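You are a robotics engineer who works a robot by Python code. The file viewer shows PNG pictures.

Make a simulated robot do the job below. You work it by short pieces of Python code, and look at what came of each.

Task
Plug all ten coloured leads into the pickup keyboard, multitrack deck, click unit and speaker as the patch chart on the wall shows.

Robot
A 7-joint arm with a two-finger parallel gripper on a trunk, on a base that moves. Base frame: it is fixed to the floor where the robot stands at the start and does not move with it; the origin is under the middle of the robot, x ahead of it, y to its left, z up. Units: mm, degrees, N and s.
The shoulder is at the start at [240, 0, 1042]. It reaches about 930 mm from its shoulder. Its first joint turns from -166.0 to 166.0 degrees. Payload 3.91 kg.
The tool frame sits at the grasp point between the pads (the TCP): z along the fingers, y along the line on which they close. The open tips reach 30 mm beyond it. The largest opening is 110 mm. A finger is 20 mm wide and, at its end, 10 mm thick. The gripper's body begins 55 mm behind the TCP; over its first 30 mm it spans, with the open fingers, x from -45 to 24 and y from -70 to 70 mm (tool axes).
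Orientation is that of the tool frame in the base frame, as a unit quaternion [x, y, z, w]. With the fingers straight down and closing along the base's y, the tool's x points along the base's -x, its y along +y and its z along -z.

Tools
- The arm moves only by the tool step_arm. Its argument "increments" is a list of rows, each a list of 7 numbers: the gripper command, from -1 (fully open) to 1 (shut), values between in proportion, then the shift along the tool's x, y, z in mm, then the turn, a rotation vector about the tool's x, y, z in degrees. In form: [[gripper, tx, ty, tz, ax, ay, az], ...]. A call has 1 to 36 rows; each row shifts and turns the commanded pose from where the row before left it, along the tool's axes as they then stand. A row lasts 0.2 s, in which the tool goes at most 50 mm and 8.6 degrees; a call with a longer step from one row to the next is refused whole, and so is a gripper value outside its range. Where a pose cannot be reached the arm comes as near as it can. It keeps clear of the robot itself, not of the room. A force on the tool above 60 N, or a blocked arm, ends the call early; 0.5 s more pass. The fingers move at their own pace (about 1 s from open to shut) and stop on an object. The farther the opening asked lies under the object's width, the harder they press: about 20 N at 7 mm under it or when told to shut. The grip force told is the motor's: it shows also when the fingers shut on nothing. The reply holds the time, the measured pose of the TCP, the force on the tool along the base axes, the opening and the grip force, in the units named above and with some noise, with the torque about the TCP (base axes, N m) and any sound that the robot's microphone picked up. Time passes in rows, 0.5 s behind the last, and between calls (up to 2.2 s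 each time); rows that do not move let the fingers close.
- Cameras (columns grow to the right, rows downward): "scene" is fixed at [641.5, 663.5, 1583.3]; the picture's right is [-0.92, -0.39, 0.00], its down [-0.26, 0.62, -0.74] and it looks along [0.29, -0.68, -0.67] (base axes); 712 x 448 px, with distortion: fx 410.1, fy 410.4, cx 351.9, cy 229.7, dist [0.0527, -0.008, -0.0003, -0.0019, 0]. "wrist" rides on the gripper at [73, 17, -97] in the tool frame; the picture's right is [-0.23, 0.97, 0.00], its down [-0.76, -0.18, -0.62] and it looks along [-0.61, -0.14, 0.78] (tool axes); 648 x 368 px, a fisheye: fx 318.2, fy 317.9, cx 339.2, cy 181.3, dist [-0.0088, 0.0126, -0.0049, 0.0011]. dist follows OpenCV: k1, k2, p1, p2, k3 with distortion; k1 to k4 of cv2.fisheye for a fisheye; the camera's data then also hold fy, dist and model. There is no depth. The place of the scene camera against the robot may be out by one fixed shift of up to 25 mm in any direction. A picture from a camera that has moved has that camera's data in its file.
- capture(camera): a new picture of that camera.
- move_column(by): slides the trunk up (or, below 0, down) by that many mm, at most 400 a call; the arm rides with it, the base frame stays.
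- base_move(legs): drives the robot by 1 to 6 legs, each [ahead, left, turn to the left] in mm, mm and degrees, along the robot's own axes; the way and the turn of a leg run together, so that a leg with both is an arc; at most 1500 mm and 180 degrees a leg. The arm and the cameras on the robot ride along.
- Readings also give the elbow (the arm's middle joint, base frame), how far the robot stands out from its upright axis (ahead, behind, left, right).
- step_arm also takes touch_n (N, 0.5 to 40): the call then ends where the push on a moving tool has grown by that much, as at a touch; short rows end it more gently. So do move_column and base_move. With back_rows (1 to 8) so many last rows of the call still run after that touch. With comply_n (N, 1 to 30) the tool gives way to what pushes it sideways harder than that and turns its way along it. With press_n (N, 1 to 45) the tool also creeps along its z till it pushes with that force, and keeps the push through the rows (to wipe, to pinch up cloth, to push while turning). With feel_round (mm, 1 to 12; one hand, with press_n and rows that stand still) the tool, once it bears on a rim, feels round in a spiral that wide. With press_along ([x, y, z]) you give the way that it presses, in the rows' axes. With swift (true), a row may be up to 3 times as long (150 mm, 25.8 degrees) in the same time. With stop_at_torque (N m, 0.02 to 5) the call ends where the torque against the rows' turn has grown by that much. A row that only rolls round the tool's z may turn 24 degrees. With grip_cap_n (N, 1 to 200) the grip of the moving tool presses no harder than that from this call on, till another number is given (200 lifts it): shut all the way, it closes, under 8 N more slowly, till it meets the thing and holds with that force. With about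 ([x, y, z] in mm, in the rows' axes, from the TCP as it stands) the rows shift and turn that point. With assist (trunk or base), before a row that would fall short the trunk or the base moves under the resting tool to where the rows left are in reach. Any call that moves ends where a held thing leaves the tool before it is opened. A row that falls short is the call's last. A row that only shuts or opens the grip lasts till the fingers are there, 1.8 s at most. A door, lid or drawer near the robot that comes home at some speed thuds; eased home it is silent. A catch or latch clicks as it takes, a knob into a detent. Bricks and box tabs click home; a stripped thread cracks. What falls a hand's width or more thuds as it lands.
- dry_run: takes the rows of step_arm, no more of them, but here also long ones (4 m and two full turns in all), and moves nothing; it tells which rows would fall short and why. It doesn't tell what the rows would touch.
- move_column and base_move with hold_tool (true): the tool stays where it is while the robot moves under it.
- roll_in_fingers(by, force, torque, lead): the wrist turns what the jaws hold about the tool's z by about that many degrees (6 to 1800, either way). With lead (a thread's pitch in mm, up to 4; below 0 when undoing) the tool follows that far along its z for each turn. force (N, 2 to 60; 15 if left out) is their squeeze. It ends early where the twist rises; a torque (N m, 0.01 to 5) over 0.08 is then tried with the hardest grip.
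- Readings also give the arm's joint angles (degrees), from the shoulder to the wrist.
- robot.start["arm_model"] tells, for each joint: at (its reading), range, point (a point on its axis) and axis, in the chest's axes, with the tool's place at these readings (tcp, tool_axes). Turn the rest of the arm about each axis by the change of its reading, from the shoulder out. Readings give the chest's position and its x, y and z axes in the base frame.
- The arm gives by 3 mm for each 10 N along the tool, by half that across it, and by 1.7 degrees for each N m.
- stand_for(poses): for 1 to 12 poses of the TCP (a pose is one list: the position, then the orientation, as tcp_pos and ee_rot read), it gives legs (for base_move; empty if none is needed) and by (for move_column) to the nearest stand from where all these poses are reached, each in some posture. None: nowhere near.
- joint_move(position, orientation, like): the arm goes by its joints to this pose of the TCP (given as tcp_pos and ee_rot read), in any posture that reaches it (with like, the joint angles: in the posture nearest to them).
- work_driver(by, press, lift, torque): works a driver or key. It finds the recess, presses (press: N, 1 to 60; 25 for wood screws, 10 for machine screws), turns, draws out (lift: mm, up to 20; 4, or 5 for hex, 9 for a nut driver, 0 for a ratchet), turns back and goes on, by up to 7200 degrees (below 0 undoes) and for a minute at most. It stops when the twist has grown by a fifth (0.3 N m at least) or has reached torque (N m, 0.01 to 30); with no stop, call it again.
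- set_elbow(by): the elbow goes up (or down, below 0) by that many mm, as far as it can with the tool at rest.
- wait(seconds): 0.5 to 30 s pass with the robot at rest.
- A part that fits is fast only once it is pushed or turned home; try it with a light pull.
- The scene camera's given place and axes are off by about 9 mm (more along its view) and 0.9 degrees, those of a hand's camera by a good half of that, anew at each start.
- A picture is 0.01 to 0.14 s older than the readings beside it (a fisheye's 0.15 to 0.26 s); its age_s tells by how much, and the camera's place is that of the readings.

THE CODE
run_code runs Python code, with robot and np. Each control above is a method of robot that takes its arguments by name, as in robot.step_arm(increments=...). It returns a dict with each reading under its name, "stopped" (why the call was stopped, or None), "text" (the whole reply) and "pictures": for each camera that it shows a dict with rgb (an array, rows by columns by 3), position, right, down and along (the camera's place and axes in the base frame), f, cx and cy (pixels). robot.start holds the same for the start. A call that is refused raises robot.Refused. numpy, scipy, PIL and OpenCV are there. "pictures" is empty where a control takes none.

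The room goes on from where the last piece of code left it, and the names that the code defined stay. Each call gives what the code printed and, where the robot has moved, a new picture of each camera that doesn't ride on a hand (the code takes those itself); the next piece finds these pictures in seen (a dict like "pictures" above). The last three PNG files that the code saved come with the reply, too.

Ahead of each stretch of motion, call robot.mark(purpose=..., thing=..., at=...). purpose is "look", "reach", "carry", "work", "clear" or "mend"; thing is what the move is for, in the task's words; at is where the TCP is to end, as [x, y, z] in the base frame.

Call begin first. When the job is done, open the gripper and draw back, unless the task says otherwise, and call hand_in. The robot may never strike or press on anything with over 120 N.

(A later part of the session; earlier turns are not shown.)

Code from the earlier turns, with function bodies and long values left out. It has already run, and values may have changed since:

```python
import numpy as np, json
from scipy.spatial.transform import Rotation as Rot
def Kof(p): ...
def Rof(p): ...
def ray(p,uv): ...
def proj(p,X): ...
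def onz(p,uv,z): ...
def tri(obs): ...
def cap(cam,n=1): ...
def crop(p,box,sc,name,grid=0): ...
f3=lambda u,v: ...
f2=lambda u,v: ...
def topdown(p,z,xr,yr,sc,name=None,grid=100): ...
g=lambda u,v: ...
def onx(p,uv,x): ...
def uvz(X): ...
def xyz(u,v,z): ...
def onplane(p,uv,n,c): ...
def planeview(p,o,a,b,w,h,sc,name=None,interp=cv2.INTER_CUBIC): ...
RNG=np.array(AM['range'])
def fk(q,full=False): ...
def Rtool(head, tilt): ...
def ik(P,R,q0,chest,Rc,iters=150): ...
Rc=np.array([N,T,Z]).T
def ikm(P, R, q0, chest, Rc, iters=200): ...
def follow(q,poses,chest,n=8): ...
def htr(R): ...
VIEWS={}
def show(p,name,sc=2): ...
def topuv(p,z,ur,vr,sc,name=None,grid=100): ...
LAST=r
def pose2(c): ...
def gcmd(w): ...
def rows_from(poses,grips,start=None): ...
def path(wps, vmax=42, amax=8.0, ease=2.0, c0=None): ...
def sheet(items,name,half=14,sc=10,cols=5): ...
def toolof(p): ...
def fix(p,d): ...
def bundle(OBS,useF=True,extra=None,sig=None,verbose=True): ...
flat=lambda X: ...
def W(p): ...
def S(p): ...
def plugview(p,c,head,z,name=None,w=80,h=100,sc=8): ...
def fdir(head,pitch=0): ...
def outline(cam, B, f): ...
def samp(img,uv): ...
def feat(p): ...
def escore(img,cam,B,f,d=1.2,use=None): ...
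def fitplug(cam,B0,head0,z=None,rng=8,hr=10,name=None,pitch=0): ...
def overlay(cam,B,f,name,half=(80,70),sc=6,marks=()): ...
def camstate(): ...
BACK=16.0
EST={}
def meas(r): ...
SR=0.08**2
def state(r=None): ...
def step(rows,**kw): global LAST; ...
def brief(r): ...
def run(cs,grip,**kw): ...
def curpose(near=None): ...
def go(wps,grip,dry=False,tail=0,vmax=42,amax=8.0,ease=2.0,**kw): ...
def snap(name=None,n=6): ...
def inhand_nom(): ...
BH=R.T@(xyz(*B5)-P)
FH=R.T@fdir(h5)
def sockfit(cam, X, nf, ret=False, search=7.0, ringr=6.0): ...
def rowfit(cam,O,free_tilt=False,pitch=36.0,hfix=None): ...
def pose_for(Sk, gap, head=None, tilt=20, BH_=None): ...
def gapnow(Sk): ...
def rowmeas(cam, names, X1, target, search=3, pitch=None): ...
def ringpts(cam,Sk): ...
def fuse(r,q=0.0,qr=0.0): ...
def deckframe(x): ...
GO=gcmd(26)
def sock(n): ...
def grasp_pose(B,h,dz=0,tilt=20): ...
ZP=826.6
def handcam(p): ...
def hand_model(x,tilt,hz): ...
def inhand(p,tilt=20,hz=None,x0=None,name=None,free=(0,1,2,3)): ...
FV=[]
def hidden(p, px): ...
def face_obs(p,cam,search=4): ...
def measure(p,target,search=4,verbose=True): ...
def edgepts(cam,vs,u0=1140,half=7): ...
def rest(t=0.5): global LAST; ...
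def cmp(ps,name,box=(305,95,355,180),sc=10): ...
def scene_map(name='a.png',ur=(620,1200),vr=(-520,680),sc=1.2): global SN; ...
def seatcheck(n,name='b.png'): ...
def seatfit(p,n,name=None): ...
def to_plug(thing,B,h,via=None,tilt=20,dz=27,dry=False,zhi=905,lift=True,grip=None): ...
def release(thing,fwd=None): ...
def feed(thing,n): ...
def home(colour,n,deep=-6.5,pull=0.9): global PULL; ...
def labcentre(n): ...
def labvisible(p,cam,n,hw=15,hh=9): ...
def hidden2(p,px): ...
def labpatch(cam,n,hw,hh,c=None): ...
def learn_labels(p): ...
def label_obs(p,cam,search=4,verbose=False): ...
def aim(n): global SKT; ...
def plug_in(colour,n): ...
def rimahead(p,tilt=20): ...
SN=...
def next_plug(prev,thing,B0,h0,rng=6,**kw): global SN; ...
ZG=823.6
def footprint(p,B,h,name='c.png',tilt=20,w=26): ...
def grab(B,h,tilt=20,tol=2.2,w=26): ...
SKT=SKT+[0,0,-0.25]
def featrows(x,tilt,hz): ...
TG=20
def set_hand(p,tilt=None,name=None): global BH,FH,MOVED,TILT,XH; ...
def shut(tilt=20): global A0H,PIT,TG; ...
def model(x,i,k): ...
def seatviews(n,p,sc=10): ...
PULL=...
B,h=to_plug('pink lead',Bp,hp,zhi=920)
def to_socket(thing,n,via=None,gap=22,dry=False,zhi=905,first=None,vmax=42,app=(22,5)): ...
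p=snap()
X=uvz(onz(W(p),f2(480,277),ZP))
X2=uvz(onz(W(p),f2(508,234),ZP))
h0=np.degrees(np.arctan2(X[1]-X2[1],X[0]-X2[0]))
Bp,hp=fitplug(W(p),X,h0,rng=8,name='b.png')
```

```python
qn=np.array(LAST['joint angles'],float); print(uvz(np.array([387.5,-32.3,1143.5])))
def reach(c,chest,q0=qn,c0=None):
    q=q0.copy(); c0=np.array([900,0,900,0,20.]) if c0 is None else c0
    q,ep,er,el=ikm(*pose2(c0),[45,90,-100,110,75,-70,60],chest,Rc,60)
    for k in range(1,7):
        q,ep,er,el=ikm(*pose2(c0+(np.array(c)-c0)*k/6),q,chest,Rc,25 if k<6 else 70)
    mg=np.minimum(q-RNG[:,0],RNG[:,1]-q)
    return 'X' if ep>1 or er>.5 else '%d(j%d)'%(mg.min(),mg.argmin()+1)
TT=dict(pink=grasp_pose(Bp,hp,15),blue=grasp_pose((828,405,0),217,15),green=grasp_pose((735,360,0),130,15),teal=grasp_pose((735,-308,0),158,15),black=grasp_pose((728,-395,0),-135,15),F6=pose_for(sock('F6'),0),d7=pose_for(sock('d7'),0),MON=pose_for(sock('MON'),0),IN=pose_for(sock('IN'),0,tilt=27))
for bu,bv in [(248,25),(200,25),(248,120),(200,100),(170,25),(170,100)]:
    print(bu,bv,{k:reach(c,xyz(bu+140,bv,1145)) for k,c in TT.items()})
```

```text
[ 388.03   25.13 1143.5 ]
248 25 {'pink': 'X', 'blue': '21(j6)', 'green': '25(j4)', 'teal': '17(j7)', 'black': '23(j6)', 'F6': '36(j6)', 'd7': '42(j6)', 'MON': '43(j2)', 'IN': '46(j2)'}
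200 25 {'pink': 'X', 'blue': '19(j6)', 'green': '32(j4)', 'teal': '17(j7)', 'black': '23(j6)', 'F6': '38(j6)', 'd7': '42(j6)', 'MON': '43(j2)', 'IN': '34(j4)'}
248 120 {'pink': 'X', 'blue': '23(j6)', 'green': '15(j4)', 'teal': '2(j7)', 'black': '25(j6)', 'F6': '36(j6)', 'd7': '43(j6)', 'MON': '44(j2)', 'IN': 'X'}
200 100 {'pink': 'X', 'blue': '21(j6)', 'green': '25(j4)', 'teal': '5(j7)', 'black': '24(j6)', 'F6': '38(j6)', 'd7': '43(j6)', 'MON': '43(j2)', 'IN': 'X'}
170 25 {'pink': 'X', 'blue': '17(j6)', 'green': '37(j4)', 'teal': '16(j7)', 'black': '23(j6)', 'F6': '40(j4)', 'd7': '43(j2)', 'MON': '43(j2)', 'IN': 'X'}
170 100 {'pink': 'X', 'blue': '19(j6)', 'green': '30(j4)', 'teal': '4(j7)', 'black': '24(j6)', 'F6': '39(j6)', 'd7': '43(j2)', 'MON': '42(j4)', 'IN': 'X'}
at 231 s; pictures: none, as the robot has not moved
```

```python
Fg=Bp-BACK*uvz(fdir(hp))
for tl in (20,24):
  for hd in (-118,-114,-110,-106):
    gp=np.r_[Fg[:2],ZG,hd,tl]; c0=curpose(); m=(c0+gp)/2; m[2]=885
    print(tl,hd,end=' '); cs=path([m,gp+[0,0,27,0,0],gp-[0,0,3,0,0]],30,6); print(robot.dry_run(increments=rows_from([pose2(c) for c in cs],[GO]*len(cs)))['text'][:150])
```

```text
20 -118 would fall short: row 6, 7, 8, 9 (row 6: joint 6, 7 at its end (1 is at the shoulder); short by 14.0 mm and 6.0 degrees; another posture of the arm re
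20 -114 would fall short: row 6, 7, 8 (row 6: joint 6, 7 at its end (1 is at the shoulder); short by 15.0 mm and 6.0 degrees; another posture of the arm reach
20 -110 would fall short: row 6, 7 (row 6: joint 6, 7 at its end (1 is at the shoulder); short by 19.0 mm and 6.0 degrees; another posture of the arm reaches 
20 -106 would fall short: row 7 (row 7: joint 6, 7 at its end (1 is at the shoulder); short by 11.0 mm and 2.0 degrees; another posture of the arm reaches the
24 -118 would fall short: row 5, 6, 7, 8, 9 (row 5: joint 6, 7 at its end (1 is at the shoulder); short by 7.0 mm and 3.0 degrees; another posture of the arm 
24 -114 would fall short: row 5, 6, 7, 8 (row 5: joint 6, 7 at its end (1 is at the shoulder); short by 8.0 mm and 3.0 degrees; another posture of the arm rea
24 -110 would fall short: row 5, 6, 7 (row 5: joint 6, 7 at its end (1 is at the shoulder); short by 9.0 mm and 3.0 degrees; another posture of the arm reache
24 -106 would fall short: row 6, 7 (row 6: joint 6, 7 at its end (1 is at the shoulder); short by 19.0 mm and 6.0 degrees; another posture of the arm reaches
at 231 s; pictures: scene
```

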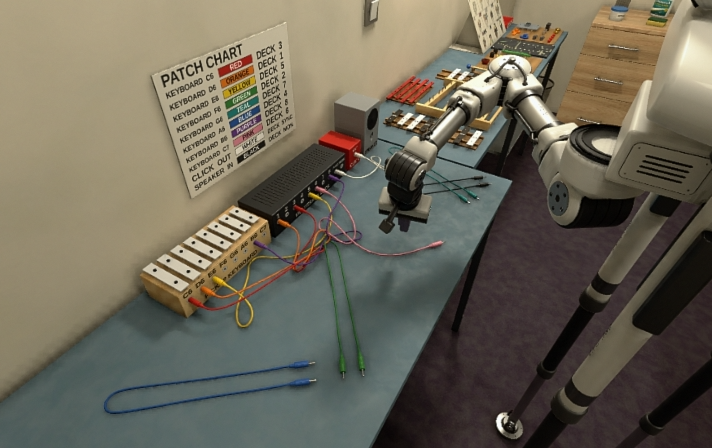

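```python
def swivel(c,chest):
    P,R=pose2(c); p=Rc.T@(P-chest); Rr=Rc.T@R; out=[]
    q=np.array([60,80,-90,110,70,-100,150.])
    def solve(q,j3):
        q=q.copy(); q[2]=j3; idx=[0,1,3,4,5,6]
        for it in range(40):
            t,Rt,pts,axs=fk(q,True); e=np.r_[(p-t)/300,Rot.from_matrix(Rr@Rt.T).as_rotvec()]
            if np.linalg.norm(e)<1e-4: return q
            J=np.vstack([np.cross(axs,t-pts).T/300,axs.T])[:,idx]; d=np.degrees(np.linalg.solve(J.T@J+1e-5*np.eye(6),J.T@e)); q[idx]+=d*min(1,15/np.abs(d).max())
        return None
    for j3 in np.arange(-70,-150,-4):
        q1=solve(q,j3)
        if q1 is None: continue
        q=q1; mg=np.minimum(q-RNG[:,0],RNG[:,1]-q); out.append((mg.min(),q.copy()))
    return max(out,key=lambda o:o[0]) if out else (-99,np.zeros(7))
for bu,bv in [(248,25),(170,25),(248,120),(248,200),(200,200),(248,280),(180,280)]:
    for tl in (20,10):
        m,q=swivel(grasp_pose(Bp,hp,10,tl),xyz(bu+140,bv,1145)); print(bu,bv,tl,round(m),q.round())
print(swivel(np.array([765.8,-99.2,835,-114.4,20]),xyz(388,25,1145)))
```

```text
248 25 20 -15 [  77.   63.  -98.  138.   69. -124.  187.]
248 25 10 -9 [  85.   62.  -98.  142.   67. -117.  181.]
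170 25 20 -8 [  33.  132. -146.  124.  117.  -48.  179.]
170 25 10 -4 [  74.   60.  -90.  128.   65. -118.  176.]
248 120 20 -1 [  89.   79. -102.  135.   71. -110.  173.]
248 120 10 6 [  98.   70.  -98.  137.   68. -109.  165.]
248 200 20 11 [  96.   83. -102.  129.   70. -104.  159.]
248 200 10 17 [ 102.   86. -102.  129.   75.  -93.  155.]
200 200 20 12 [  88.   86. -102.  121.   73. -101.  160.]
200 200 10 18 [ 95.  81. -98. 122.  73. -97. 154.]
248 280 20 23 [  99.   93. -106.  120.   74.  -92.  149.]
248 280 10 28 [ 104.   95. -106.  119.   80.  -81.  143.]
180 280 20 23 [  88.   93. -106.  109.   77.  -91.  149.]
180 280 10 28 [  93.   95. -106.  109.   83.  -81.  144.]
(np.float64(0.28126231894827924), array([  80.55,   76.75, -102.  ,  137.33,   69.46, -111.61,  171.72]))
at 231 s; pictures: none, as the robot has not moved
```

```python
TT2=dict(blueB=grasp_pose((828,405,0),217,10),blueA=grasp_pose((803,433,0),217,10),green=grasp_pose((735,360,0),130,10),greenA=grasp_pose((763,390,0),130,10),F6=pose_for(sock('F6'),0),d4=pose_for(sock('d4'),0),d2=pose_for(sock('d2'),0))
for bu,bv in [(235,215),(235,180)]:
    print(bu,bv,swivel(grasp_pose(Bp,hp,10,20),xyz(bu+140,bv,1145))[0],{k:reach(c,xyz(bu+140,bv,1145)) for k,c in TT2.items()})
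```

```text
235 215 12.91451110358662 {'blueB': '24(j6)', 'blueA': '25(j6)', 'green': '12(j4)', 'greenA': '18(j4)', 'F6': '38(j6)', 'd4': '42(j6)', 'd2': '41(j6)'}
235 180 8.89880382908828 {'blueB': '24(j6)', 'blueA': '24(j6)', 'green': '13(j4)', 'greenA': '20(j4)', 'F6': '37(j6)', 'd4': '42(j6)', 'd2': '41(j6)'}
at 231 s; pictures: none, as the robot has not moved
```

```python
def reset_est(r):
    global LAST
    LAST=r; Pm,Rm=meas(r); EST.update(P=Pm,R=Rm,C=np.eye(3)*1.0,V=SR*2,inn=np.zeros(3)); brief(r)
robot.mark(purpose='mend',thing='pink lead',at=list(pose2(grasp_pose(Bp,hp))[0]))
r=robot.base_move(legs=[[-12,190,0]],hold_tool=True); reset_est(r); print(r['robot x, y, heading'])
gp=grasp_pose(Bp,hp,27); c0=curpose(); m=(c0+gp)/2; m[2]=890
if go([m,gp],GO,dry=True):
    go([m,gp],GO,tail=3,vmax=30,amax=7)
    p=snap('pre'); show(p,'a.png'); B,h=fitplug(W(p),Bp,hp,name='b.png'); footprint(p,B,h)
```

```text
t235.0 F [819.07  27.85 910.86] head -76.16 tilt 20.22 roll -0.38 inn [0. 0. 0.] f [-0.   0.9 -0.6] w 0.0 gf 15.9 q [ 84. 103. -98. 135.  77. -88. 128.] 
[265.0, 173.8, -8.4]
9 rows; dry: every row is in reach
t237.7 F [751.98 -53.84 851.04] head -126.31 tilt 19.86 roll 0.09 inn [-0.2 -0.3  0.6] f [-0.7 -1.1 -0.6] w 26.1 gf 0.1 q [  93.   97. -106.  126.   79.  -92.  160.] 
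   > mean force: [-0.18, 0.11, -0.02]
plug front [745.03 -65.06 826.6 ] head -126.2 score 5.37
at 238 s; pictures: scene, a.png, b.png, c.png
```

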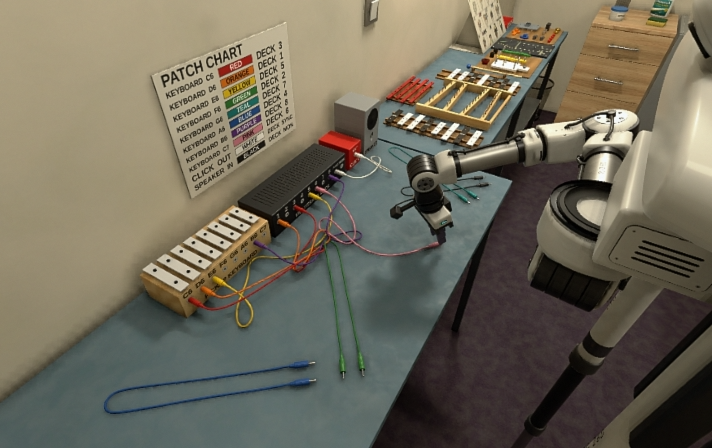

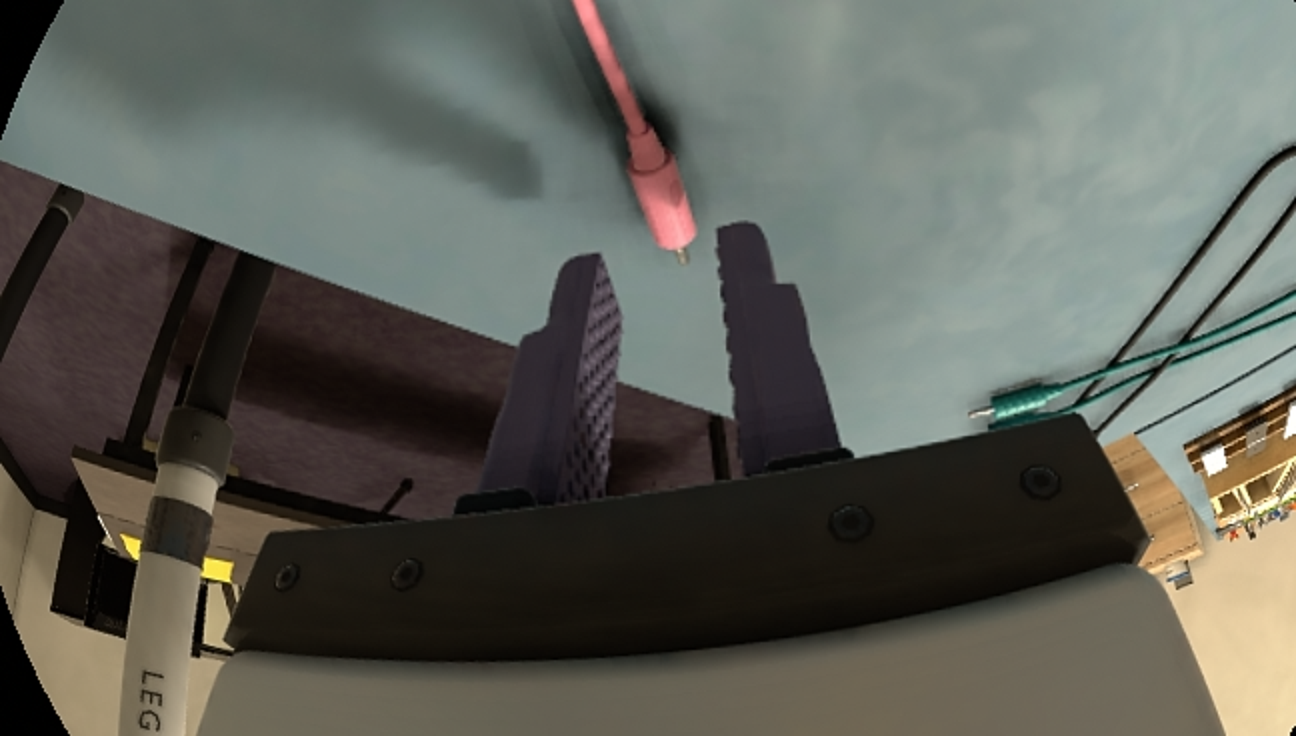

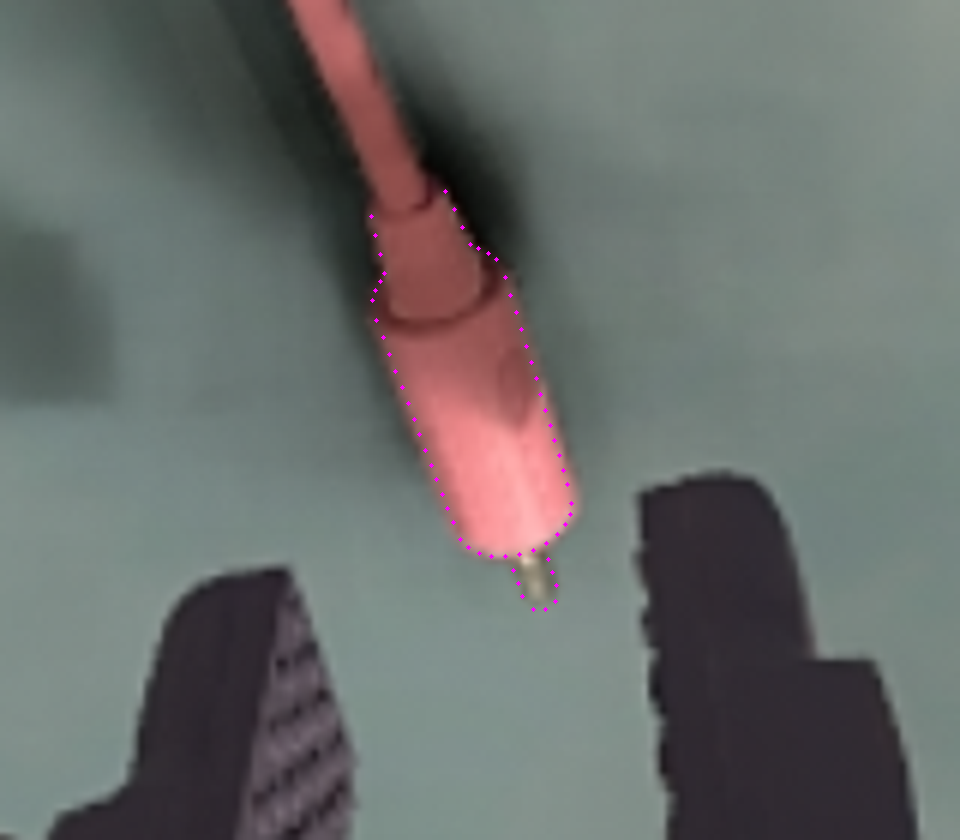

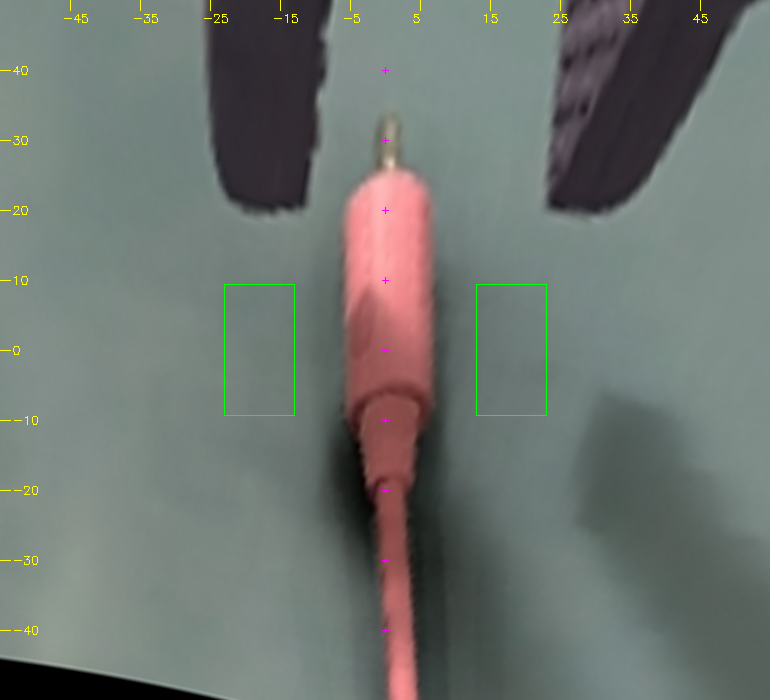

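```python
BACK=15.3; TL=16
def to_socket(thing,n,via=None,gap=22,dry=False,zhi=905,first=None,vmax=42,amax=8,app=(22,5),purpose='carry'):
    c0=curpose(); Sk=sock(n); e=pose_for(Sk,gap,tilt=TILT); b=pose_for(Sk,gap+app[0],tilt=TILT); b[2]+=app[1]
    a=c0+[0,0,30,0,0] if first is None else np.array(first,float)
    via=[np.r_[v_[:4],TILT] for v_ in via]
    if first is None:
        a[:2]+=0.06*(np.array(via[0][:2])-c0[:2]); a[3]+=0.08*(via[0][3]-c0[3])
    b[3]+=0.06*(via[-1][3]-b[3])
    wps=[a]+list(via)+[b,e]
    ok=go(wps,1,dry=True,vmax=vmax,amax=amax)
    if dry or not ok: return None
    robot.mark(purpose=purpose,thing=thing,at=list(pose2(e)[0]))
    r=go(wps,1,tail=4,vmax=vmax,amax=amax,ease=3)
    if r['stopped']: show(snap(),'a.png'); return None
    ok=aim(n); cmp([FV[2],FV[-1],FV[6]],'b.png'); return ok
if grab(B,h,tilt=TL):
    ok=to_socket('pink lead','C7',via=[(815,10,905,-85),(925,150,925,-32),(1040,194,908,-2)],vmax=28,amax=6.5,app=(14,10)); print(ok)
scene_map('c.png')
```

```text
t240.2 F [753.96 -52.97 823.18] head -126.34 tilt 15.98 roll -0.05 inn [-0.2 -0.6  0. ] f [ 0.4 -0.2  0.7] w 26.1 gf 0.1 q [  95.   93. -108.  125.   76.  -88.  159.] STOP
   > stopped in row 10: the force on the tool changed by as much as was asked; the commanded pose now lies on the row's line, as far along as the tool got
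t241.2 F [754.28 -52.87 822.93] head -126.40 tilt 15.97 roll -0.09 inn [ 1.1  0.3 -0.5] f [ 0.5 -0.7  0.9] w 10.8 gf 20.3 q [  95.   93. -108.  125.   76.  -88.  159.] 
   > mean force: [0.05, -0.07, 0.31]
rim 16.45 (q 21), at grasp 16.45
25 rows; dry: every row is in reach
t247.3 F [1093.25  194.75  861.35] head 0.88 tilt 15.92 roll 0.07 inn [-1.5 -0.5 -0.5] f [0.5 0.5 0.4] w 10.7 gf 20.0 q [ 47.  90. -99.  90.  79. -70.  46.] 
   > mean force: [-0.07, -0.15, -0.1]
rim 16.20 (q 42), at grasp 16.45
face d2:0.2 d4:0.8 F6:0.1 G6:0.6 A6:0.2 Ld2:0.2 Ld3:0.7 Ld4:0.5 Ld5:0.3 LG6:0.2 LA6:0.2 LB6:0.3 LF6:0.4 LE6:0.1 | shift [-0.4   0.33  0.53] turn [-0.08 -0.01  0.09] sd [0.04 0.04 0.03]
C7 - tip [8.97 0.89 1.1 ]
True
at 247 s; pictures: scene, a.png, b.png, c.png
```

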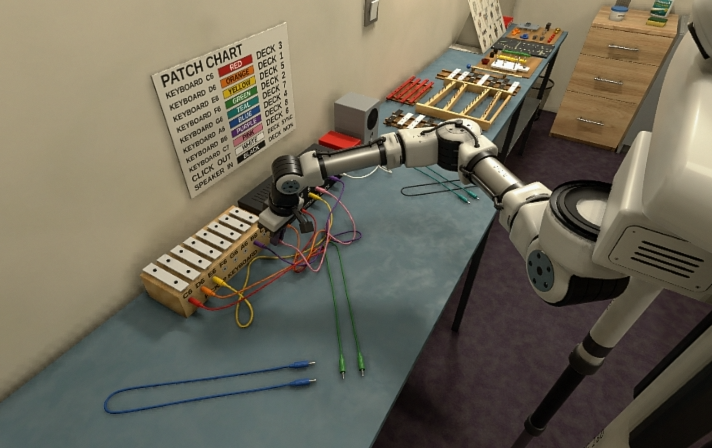

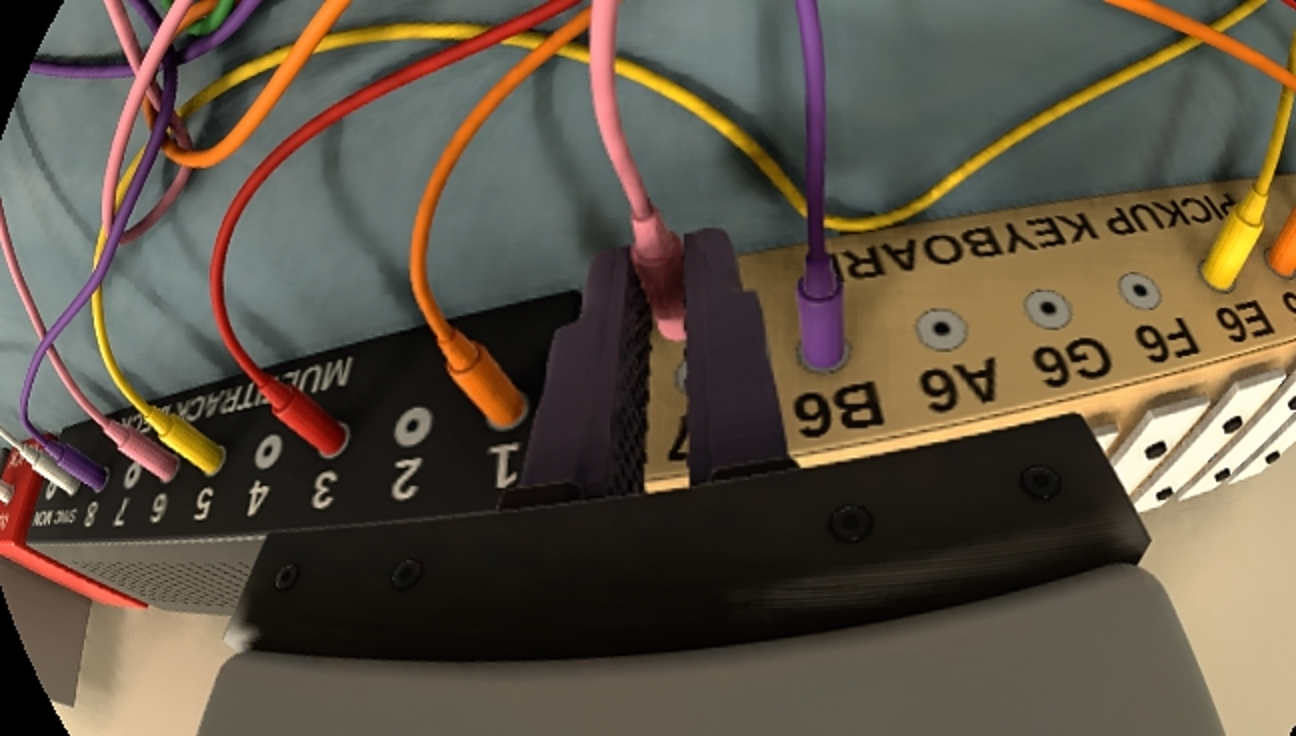

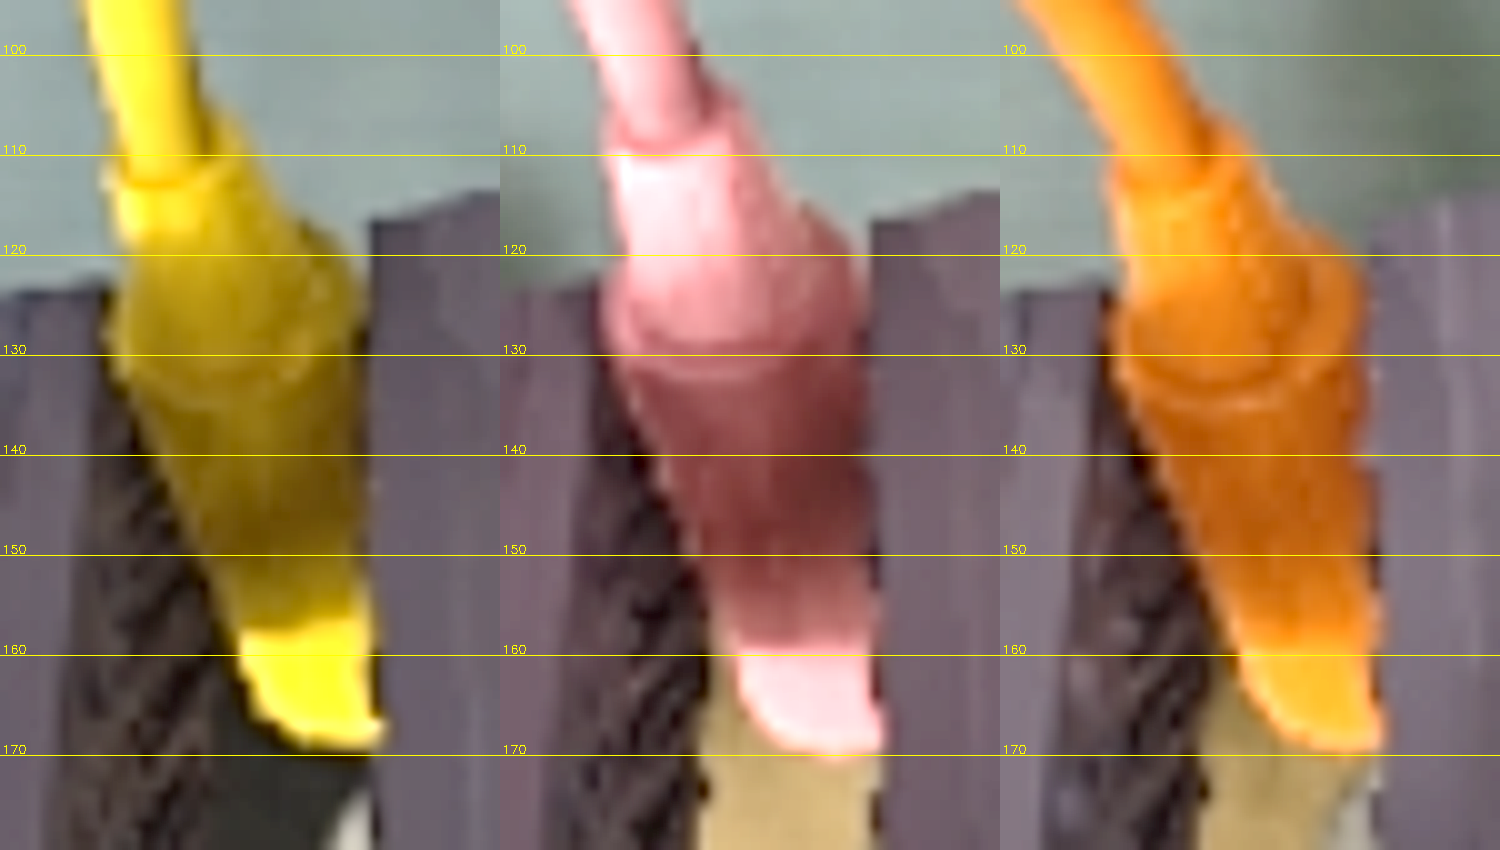

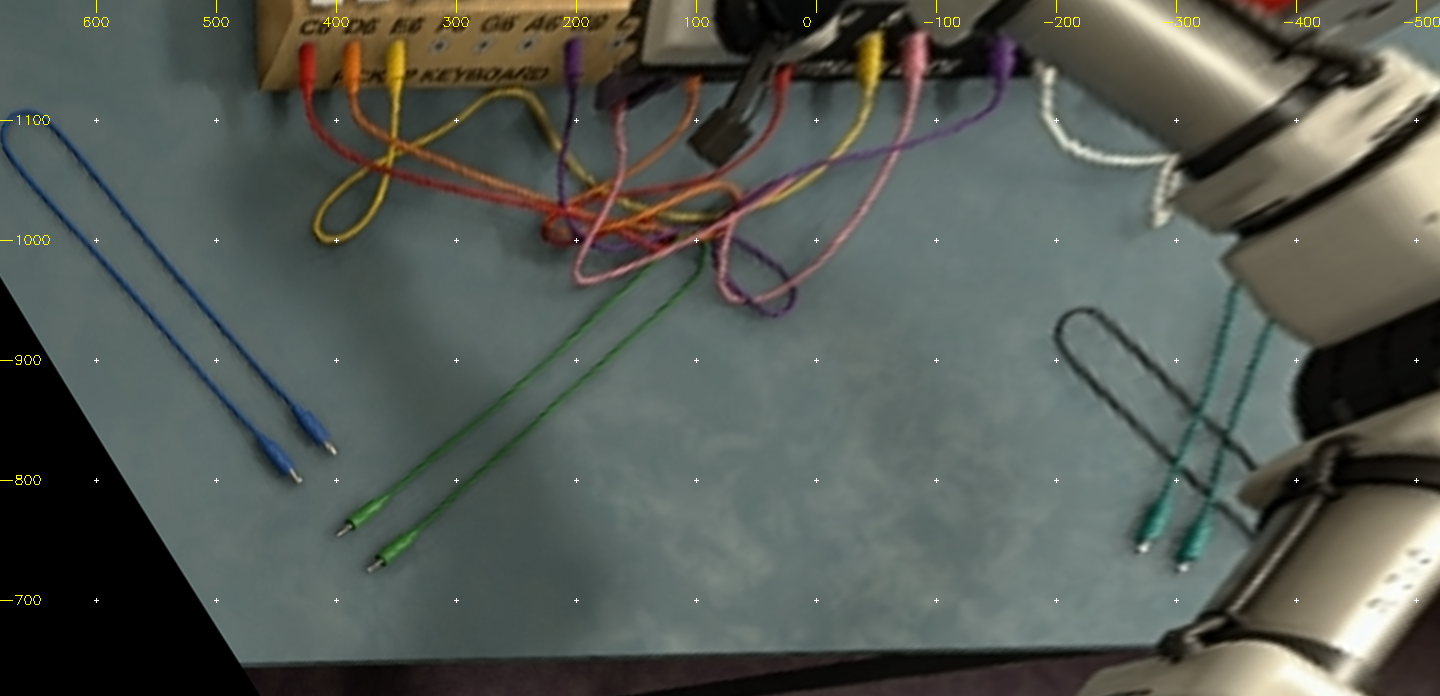

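```python
def to_plug(thing,B,h,via=None,tilt=None,dz=27,dry=False,zhi=905,lift=True,grip=None,up=34):
    tilt=TL if tilt is None else tilt
    c0=curpose(); gp=grasp_pose(B,h,dz,tilt); wps=[]
    if lift: wps.append(c0+[-5,0,up,0,0])
    if via is None:
        m=(c0+gp)/2; m[2]=zhi; via=[m]
    wps+=[np.r_[v_[:4],tilt] for v_ in via]+[gp]
    ok=go(wps,GO,dry=True)
    if dry or not ok: return None
    robot.mark(purpose='reach',thing=thing,at=list(pose2(grasp_pose(B,h,0,tilt))[0]))
    go(wps,GO if grip is None else grip,tail=3)
    p=snap('pre'); show(p,'a.png'); B,h=fitplug(W(p),B,h,rng=8,hr=10,name='b.png'); footprint(p,B,h,tilt=tilt); return B,h
if plug_in('pink','C7'):
    B,h=next_plug('pink lead','green lead',(763,388),130,rng=8,via=[(1000,235,935,30),(850,325,905,100)])
```

```text
t248.8 F [1106.01  195.92  862.33] head 1.00 tilt 15.97 roll -0.02 inn [-0.6  0.8 -0.2] f [-1.7 -2.  -1.4] w 10.7 gf 19.9 q [ 45.  90. -99.  87.  80. -70.  44.] 
gap 10.2
t252.0 F [1115.19  196.1   862.16] head 1.01 tilt 15.98 roll -0.05 inn [ 1.   0.9 -0.7] f [-0.7  0.1  0.5] w 10.7 gf 19.9 q [ 44.  90. -98.  85.  80. -70.  42.] 
   > mean force: [-0.92, -0.52, -0.93]
   > heard: snap
socket - barrel front [-0.02  0.06 -0.22] sd [0.04 0.03 0.03]
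pull -0.8
SEATED pink C7
plug front [763.11 387.71 826.6 ] head 129.1 score 5.95
t252.7 F [1115.35  196.28  862.06] head 1.02 tilt 15.98 roll -0.03 inn [ 0.6  0.8 -0.4] f [0.5 0.3 0. ] w 25.5 gf 0.0 q [ 44.  90. -98.  85.  80. -70.  42.] 
20 rows; dry: every row is in reach
t257.4 F [771.84 374.71 849.28] head 129.24 tilt 15.98 roll -0.13 inn [-1.3 -1.5 -0.9] f [0.9 1.2 0.3] w 25.5 gf 0.0 q [  48.   86. -100.  131.   92.  -74.  -47.] 
   > mean force: [-0.35, -0.11, -0.02]
plug front [763.2 388.7 826.6] head 127.0 score 6.01
at 257 s; pictures: scene, a.png, b.png, c.png
```

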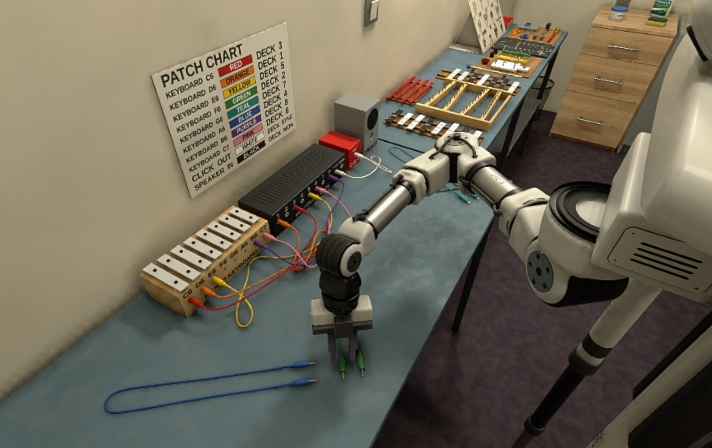

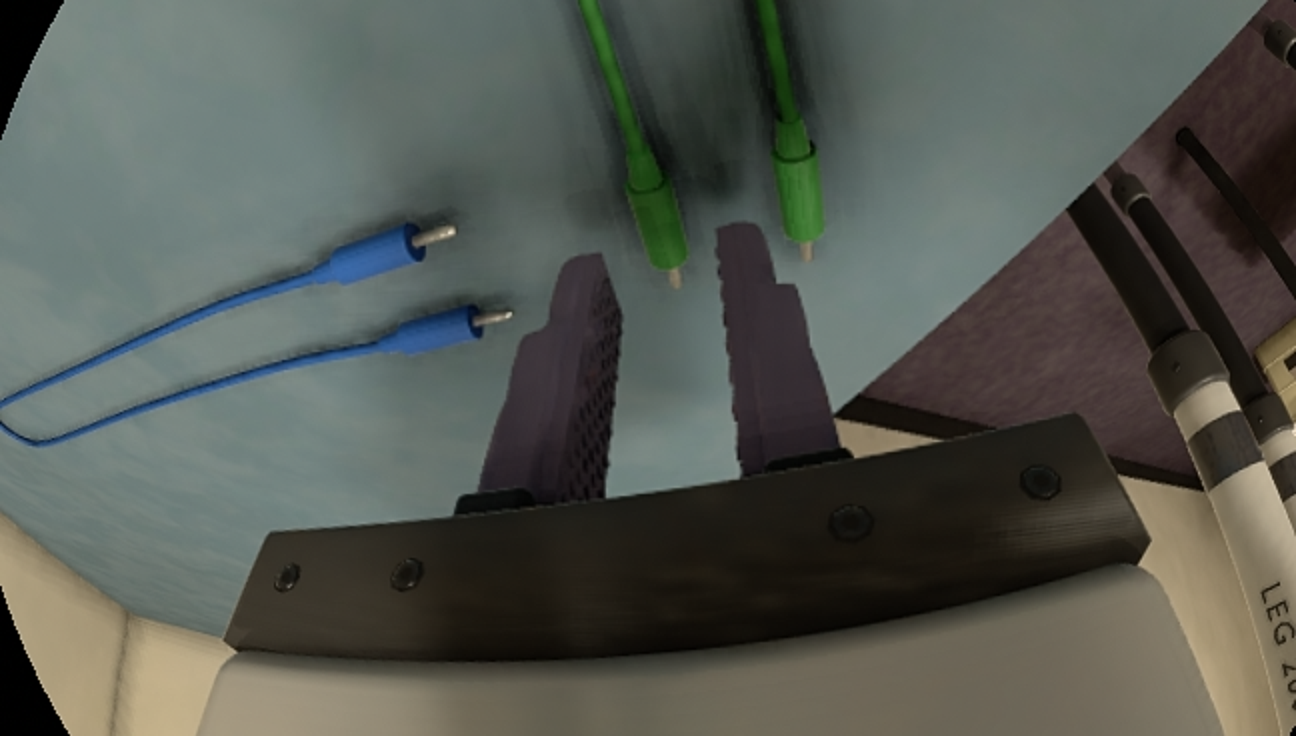

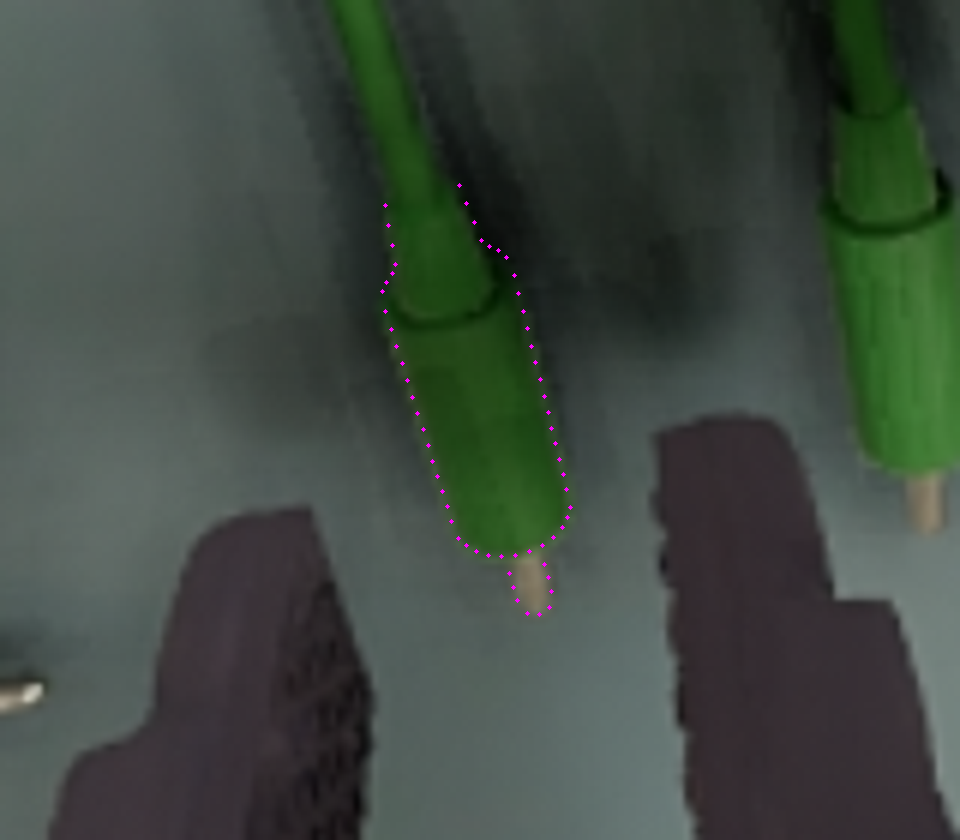

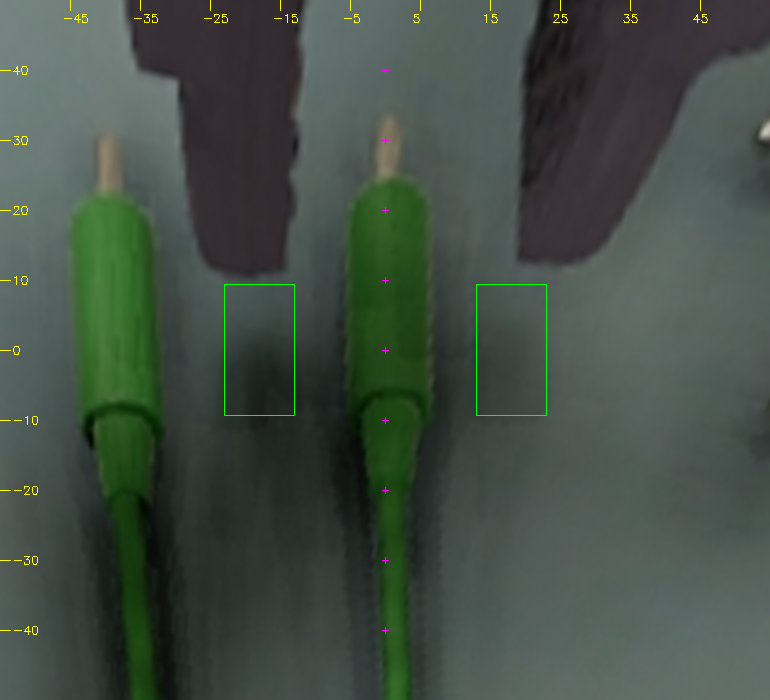

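```python
_home=home
def home(colour,n,deep=-6.5,pull=1.7):
    global PULL
    ok=_home(colour,n,deep,pull)
    if ok and PULL<0.8:
        r=run([pose_for(SKT,pull+1.4,tilt=TILT)]*3,1); PULL=uvz(np.array(r['wrist_force']))[0]; ok=seatcheck(n)[0]<0.9; print('pull %.1f'%PULL)
    return ok
if grab(B,h,tilt=TL):
    ok=to_socket('green lead','F6',via=[(850,385,895,95),(960,360,920,42),(1042,336,905,4)],vmax=30,amax=7,app=(14,10)); print(ok)
scene_map('c.png')
```

```text
t259.9 F [772.74 376.21 822.22] head 127.00 tilt 16.04 roll 0.02 inn [ 0.8 -0.6 -0.3] f [-0.1  0.2  1.6] w 25.5 gf 0.0 q [  48.   84. -104.  130.   88.  -72.  -45.] STOP
   > stopped in row 10: the force on the tool changed by as much as was asked; the commanded pose now lies on the row's line, as far along as the tool got
t260.7 F [772.67 376.65 822.51] head 127.01 tilt 16.06 roll 0.04 inn [-0.1  1.3  0.5] f [ 0.2 -0.2  0.9] w 10.9 gf 19.8 q [  48.   84. -104.  130.   88.  -72.  -45.] 
   > mean force: [0.02, -0.13, 0.33]
rim 14.40 (q 16), at grasp 14.40
23 rows; dry: every row is in reach
t266.4 F [1092.94  335.38  862.32] head 0.91 tilt 15.94 roll -0.08 inn [-1.5  0.4  0.7] f [ 0.5  0.2 -0.1] w 11.0 gf 20.4 q [ 31.  89. -97.  87.  76. -74.  58.] 
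   > mean force: [-0.11, -0.14, -0.31]
rim 14.70 (q 12), at grasp 14.40
face d2:0.5 A6:0.4 Ld1:0.2 LC6:0.4 LD6:0.1 LA6:0.4 LB6:0.3 LC7:0.2 | shift [-1.09  0.66 -0.55] turn [ 0.02 -0.04  0.03] sd [0.08 0.05 0.05]
F6 - tip [ 7.92  0.57 -1.16]
True
at 266 s; pictures: scene, a.png, b.png, c.png
```

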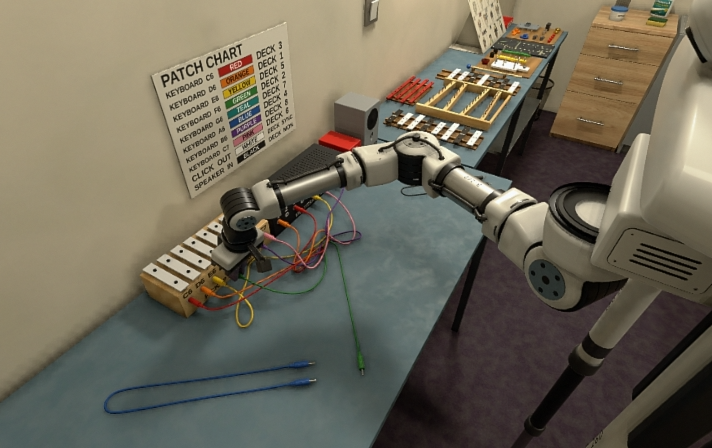

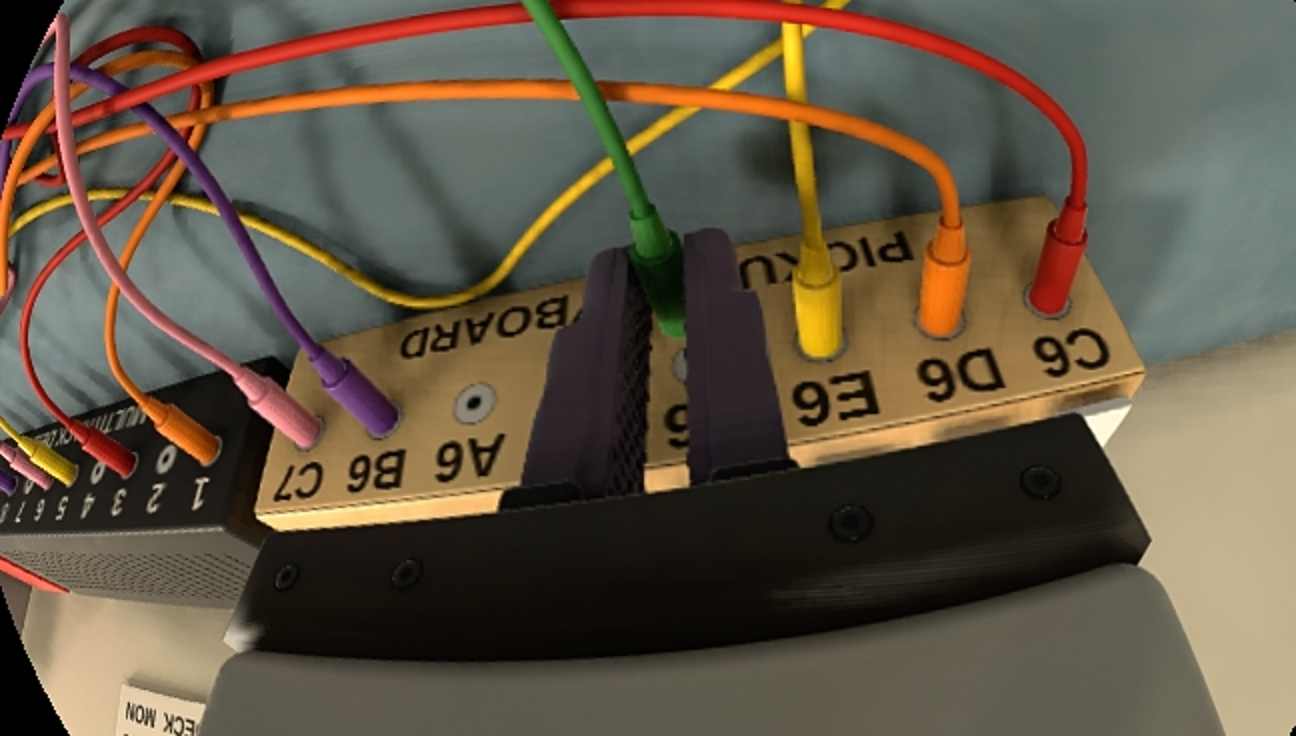

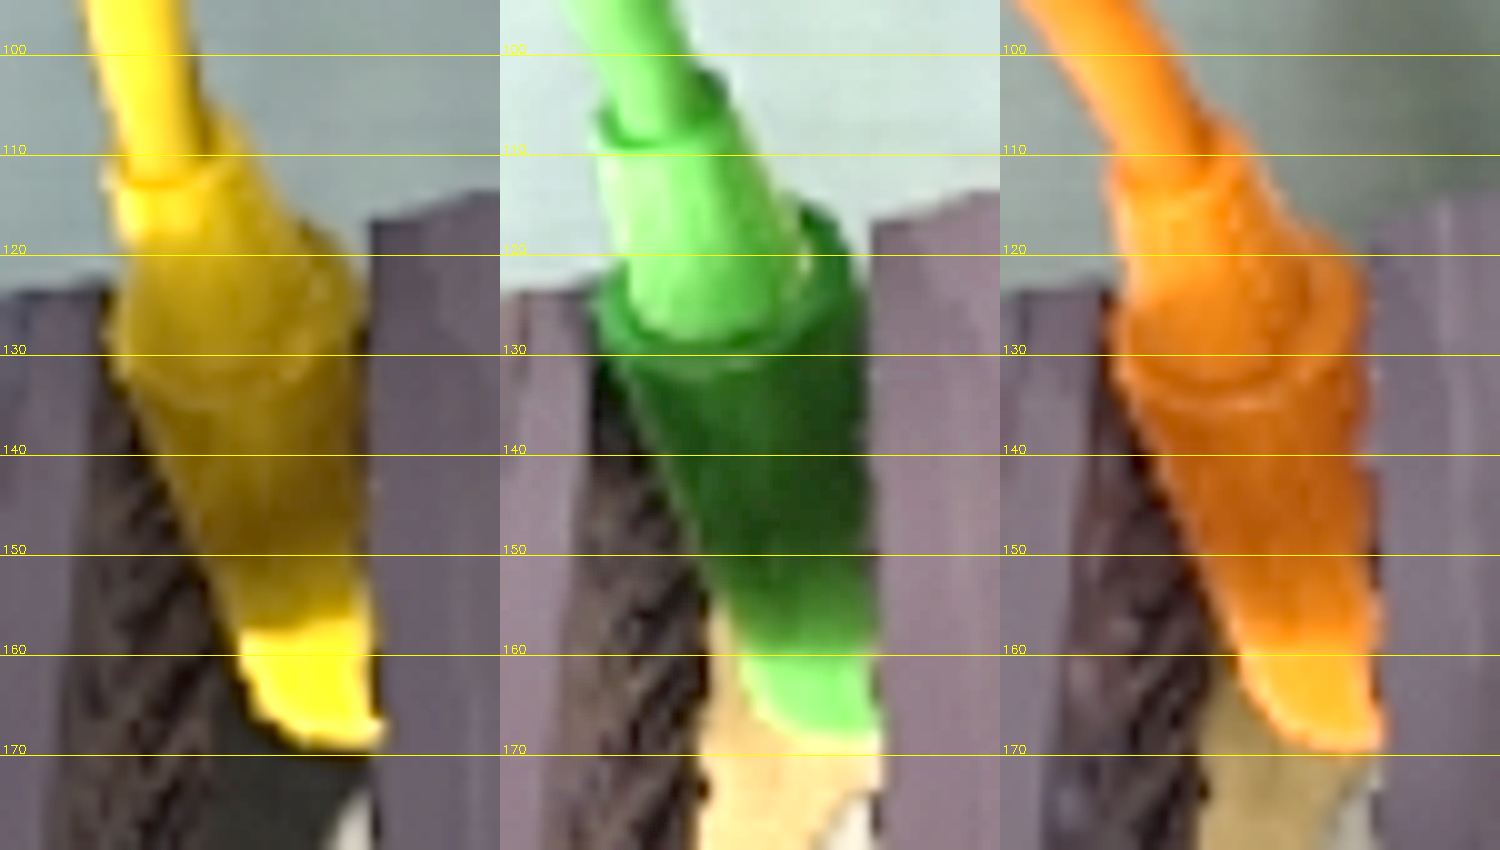

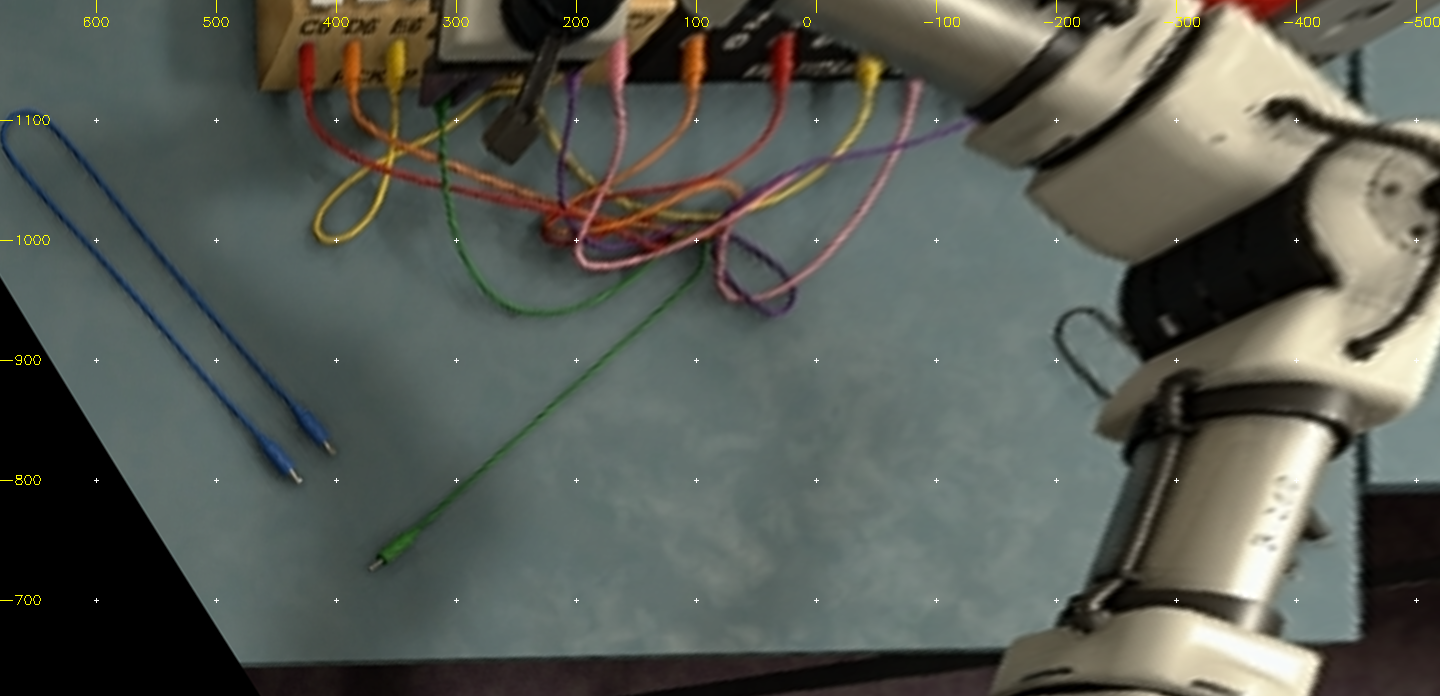

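```python
if plug_in('green','F6'):
    B,h=next_plug('green lead','green lead',(733,362),128,rng=8,via=[(1000,340,925,32),(840,345,900,100)])
```

```text
t268.1 F [1101.5   335.62  861.29] head 0.95 tilt 15.97 roll -0.06 inn [ 0.  -0.6  0.4] f [ 0.4  0.5 -0.2] w 11.0 gf 20.4 q [ 30.  89. -97.  85.  76. -74.  57.] STOP
   > stopped in row 6: the force on the tool changed by as much as was asked; the commanded pose now lies on the row's line, as far along as the tool got
gap 13.4
!! not seated green F6
at 268 s; pictures: scene
```

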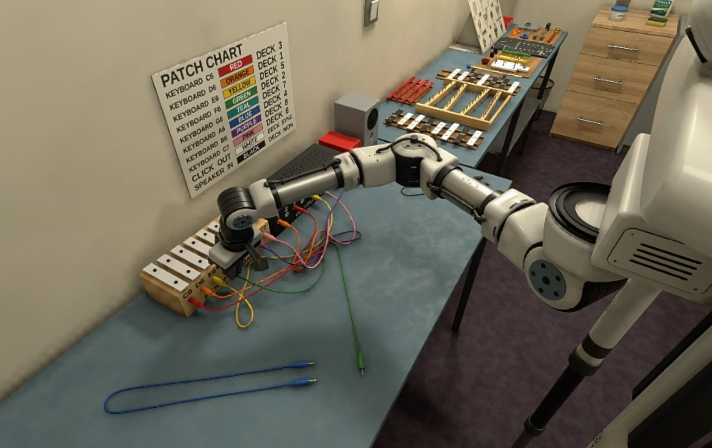

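```python
rest()
p=snap(); a_,q_=rimahead(p,TG); print(a_,q_); Sk,sd=measure(p,'F6'); P,R=state(); print(Sk-uvz(P+R@BH), SKT, Sk)
overlay(W(p),P+R@BH,R@FH,'b.png',half=(45,50),sc=10,marks=ringpts(W(p),Sk))
cmp([FV[-2],FV[-1],p],'a.png')
```

```text
t268.6 F [1101.45  335.52  861.34] head 0.93 tilt 15.94 roll -0.09 inn [-0.1 -0.3  0.2] f [0.1 0.2 0.1] w 11.0 gf 19.7 q [ 30.  89. -97.  85.  76. -74.  57.] 
   > mean force: [-0.28, -0.08, 0.05]
15.90000000000007 12.815037
face d2:0.4 A6:0.4 Ld1:0.6 LC6:0.3 LD6:0.1 LA6:0.2 LB6:0.2 LC7:0.3 LE6:0.2 | shift [-0.94  0.6  -0.42] turn [ 0.01 -0.03  0.06] sd [0.07 0.04 0.05]
[13.56  0.58 -0.07] [1129.12  336.15  863.65] [1129.27  336.09  863.78]
at 269 s; pictures: scene, b.png, a.png
```

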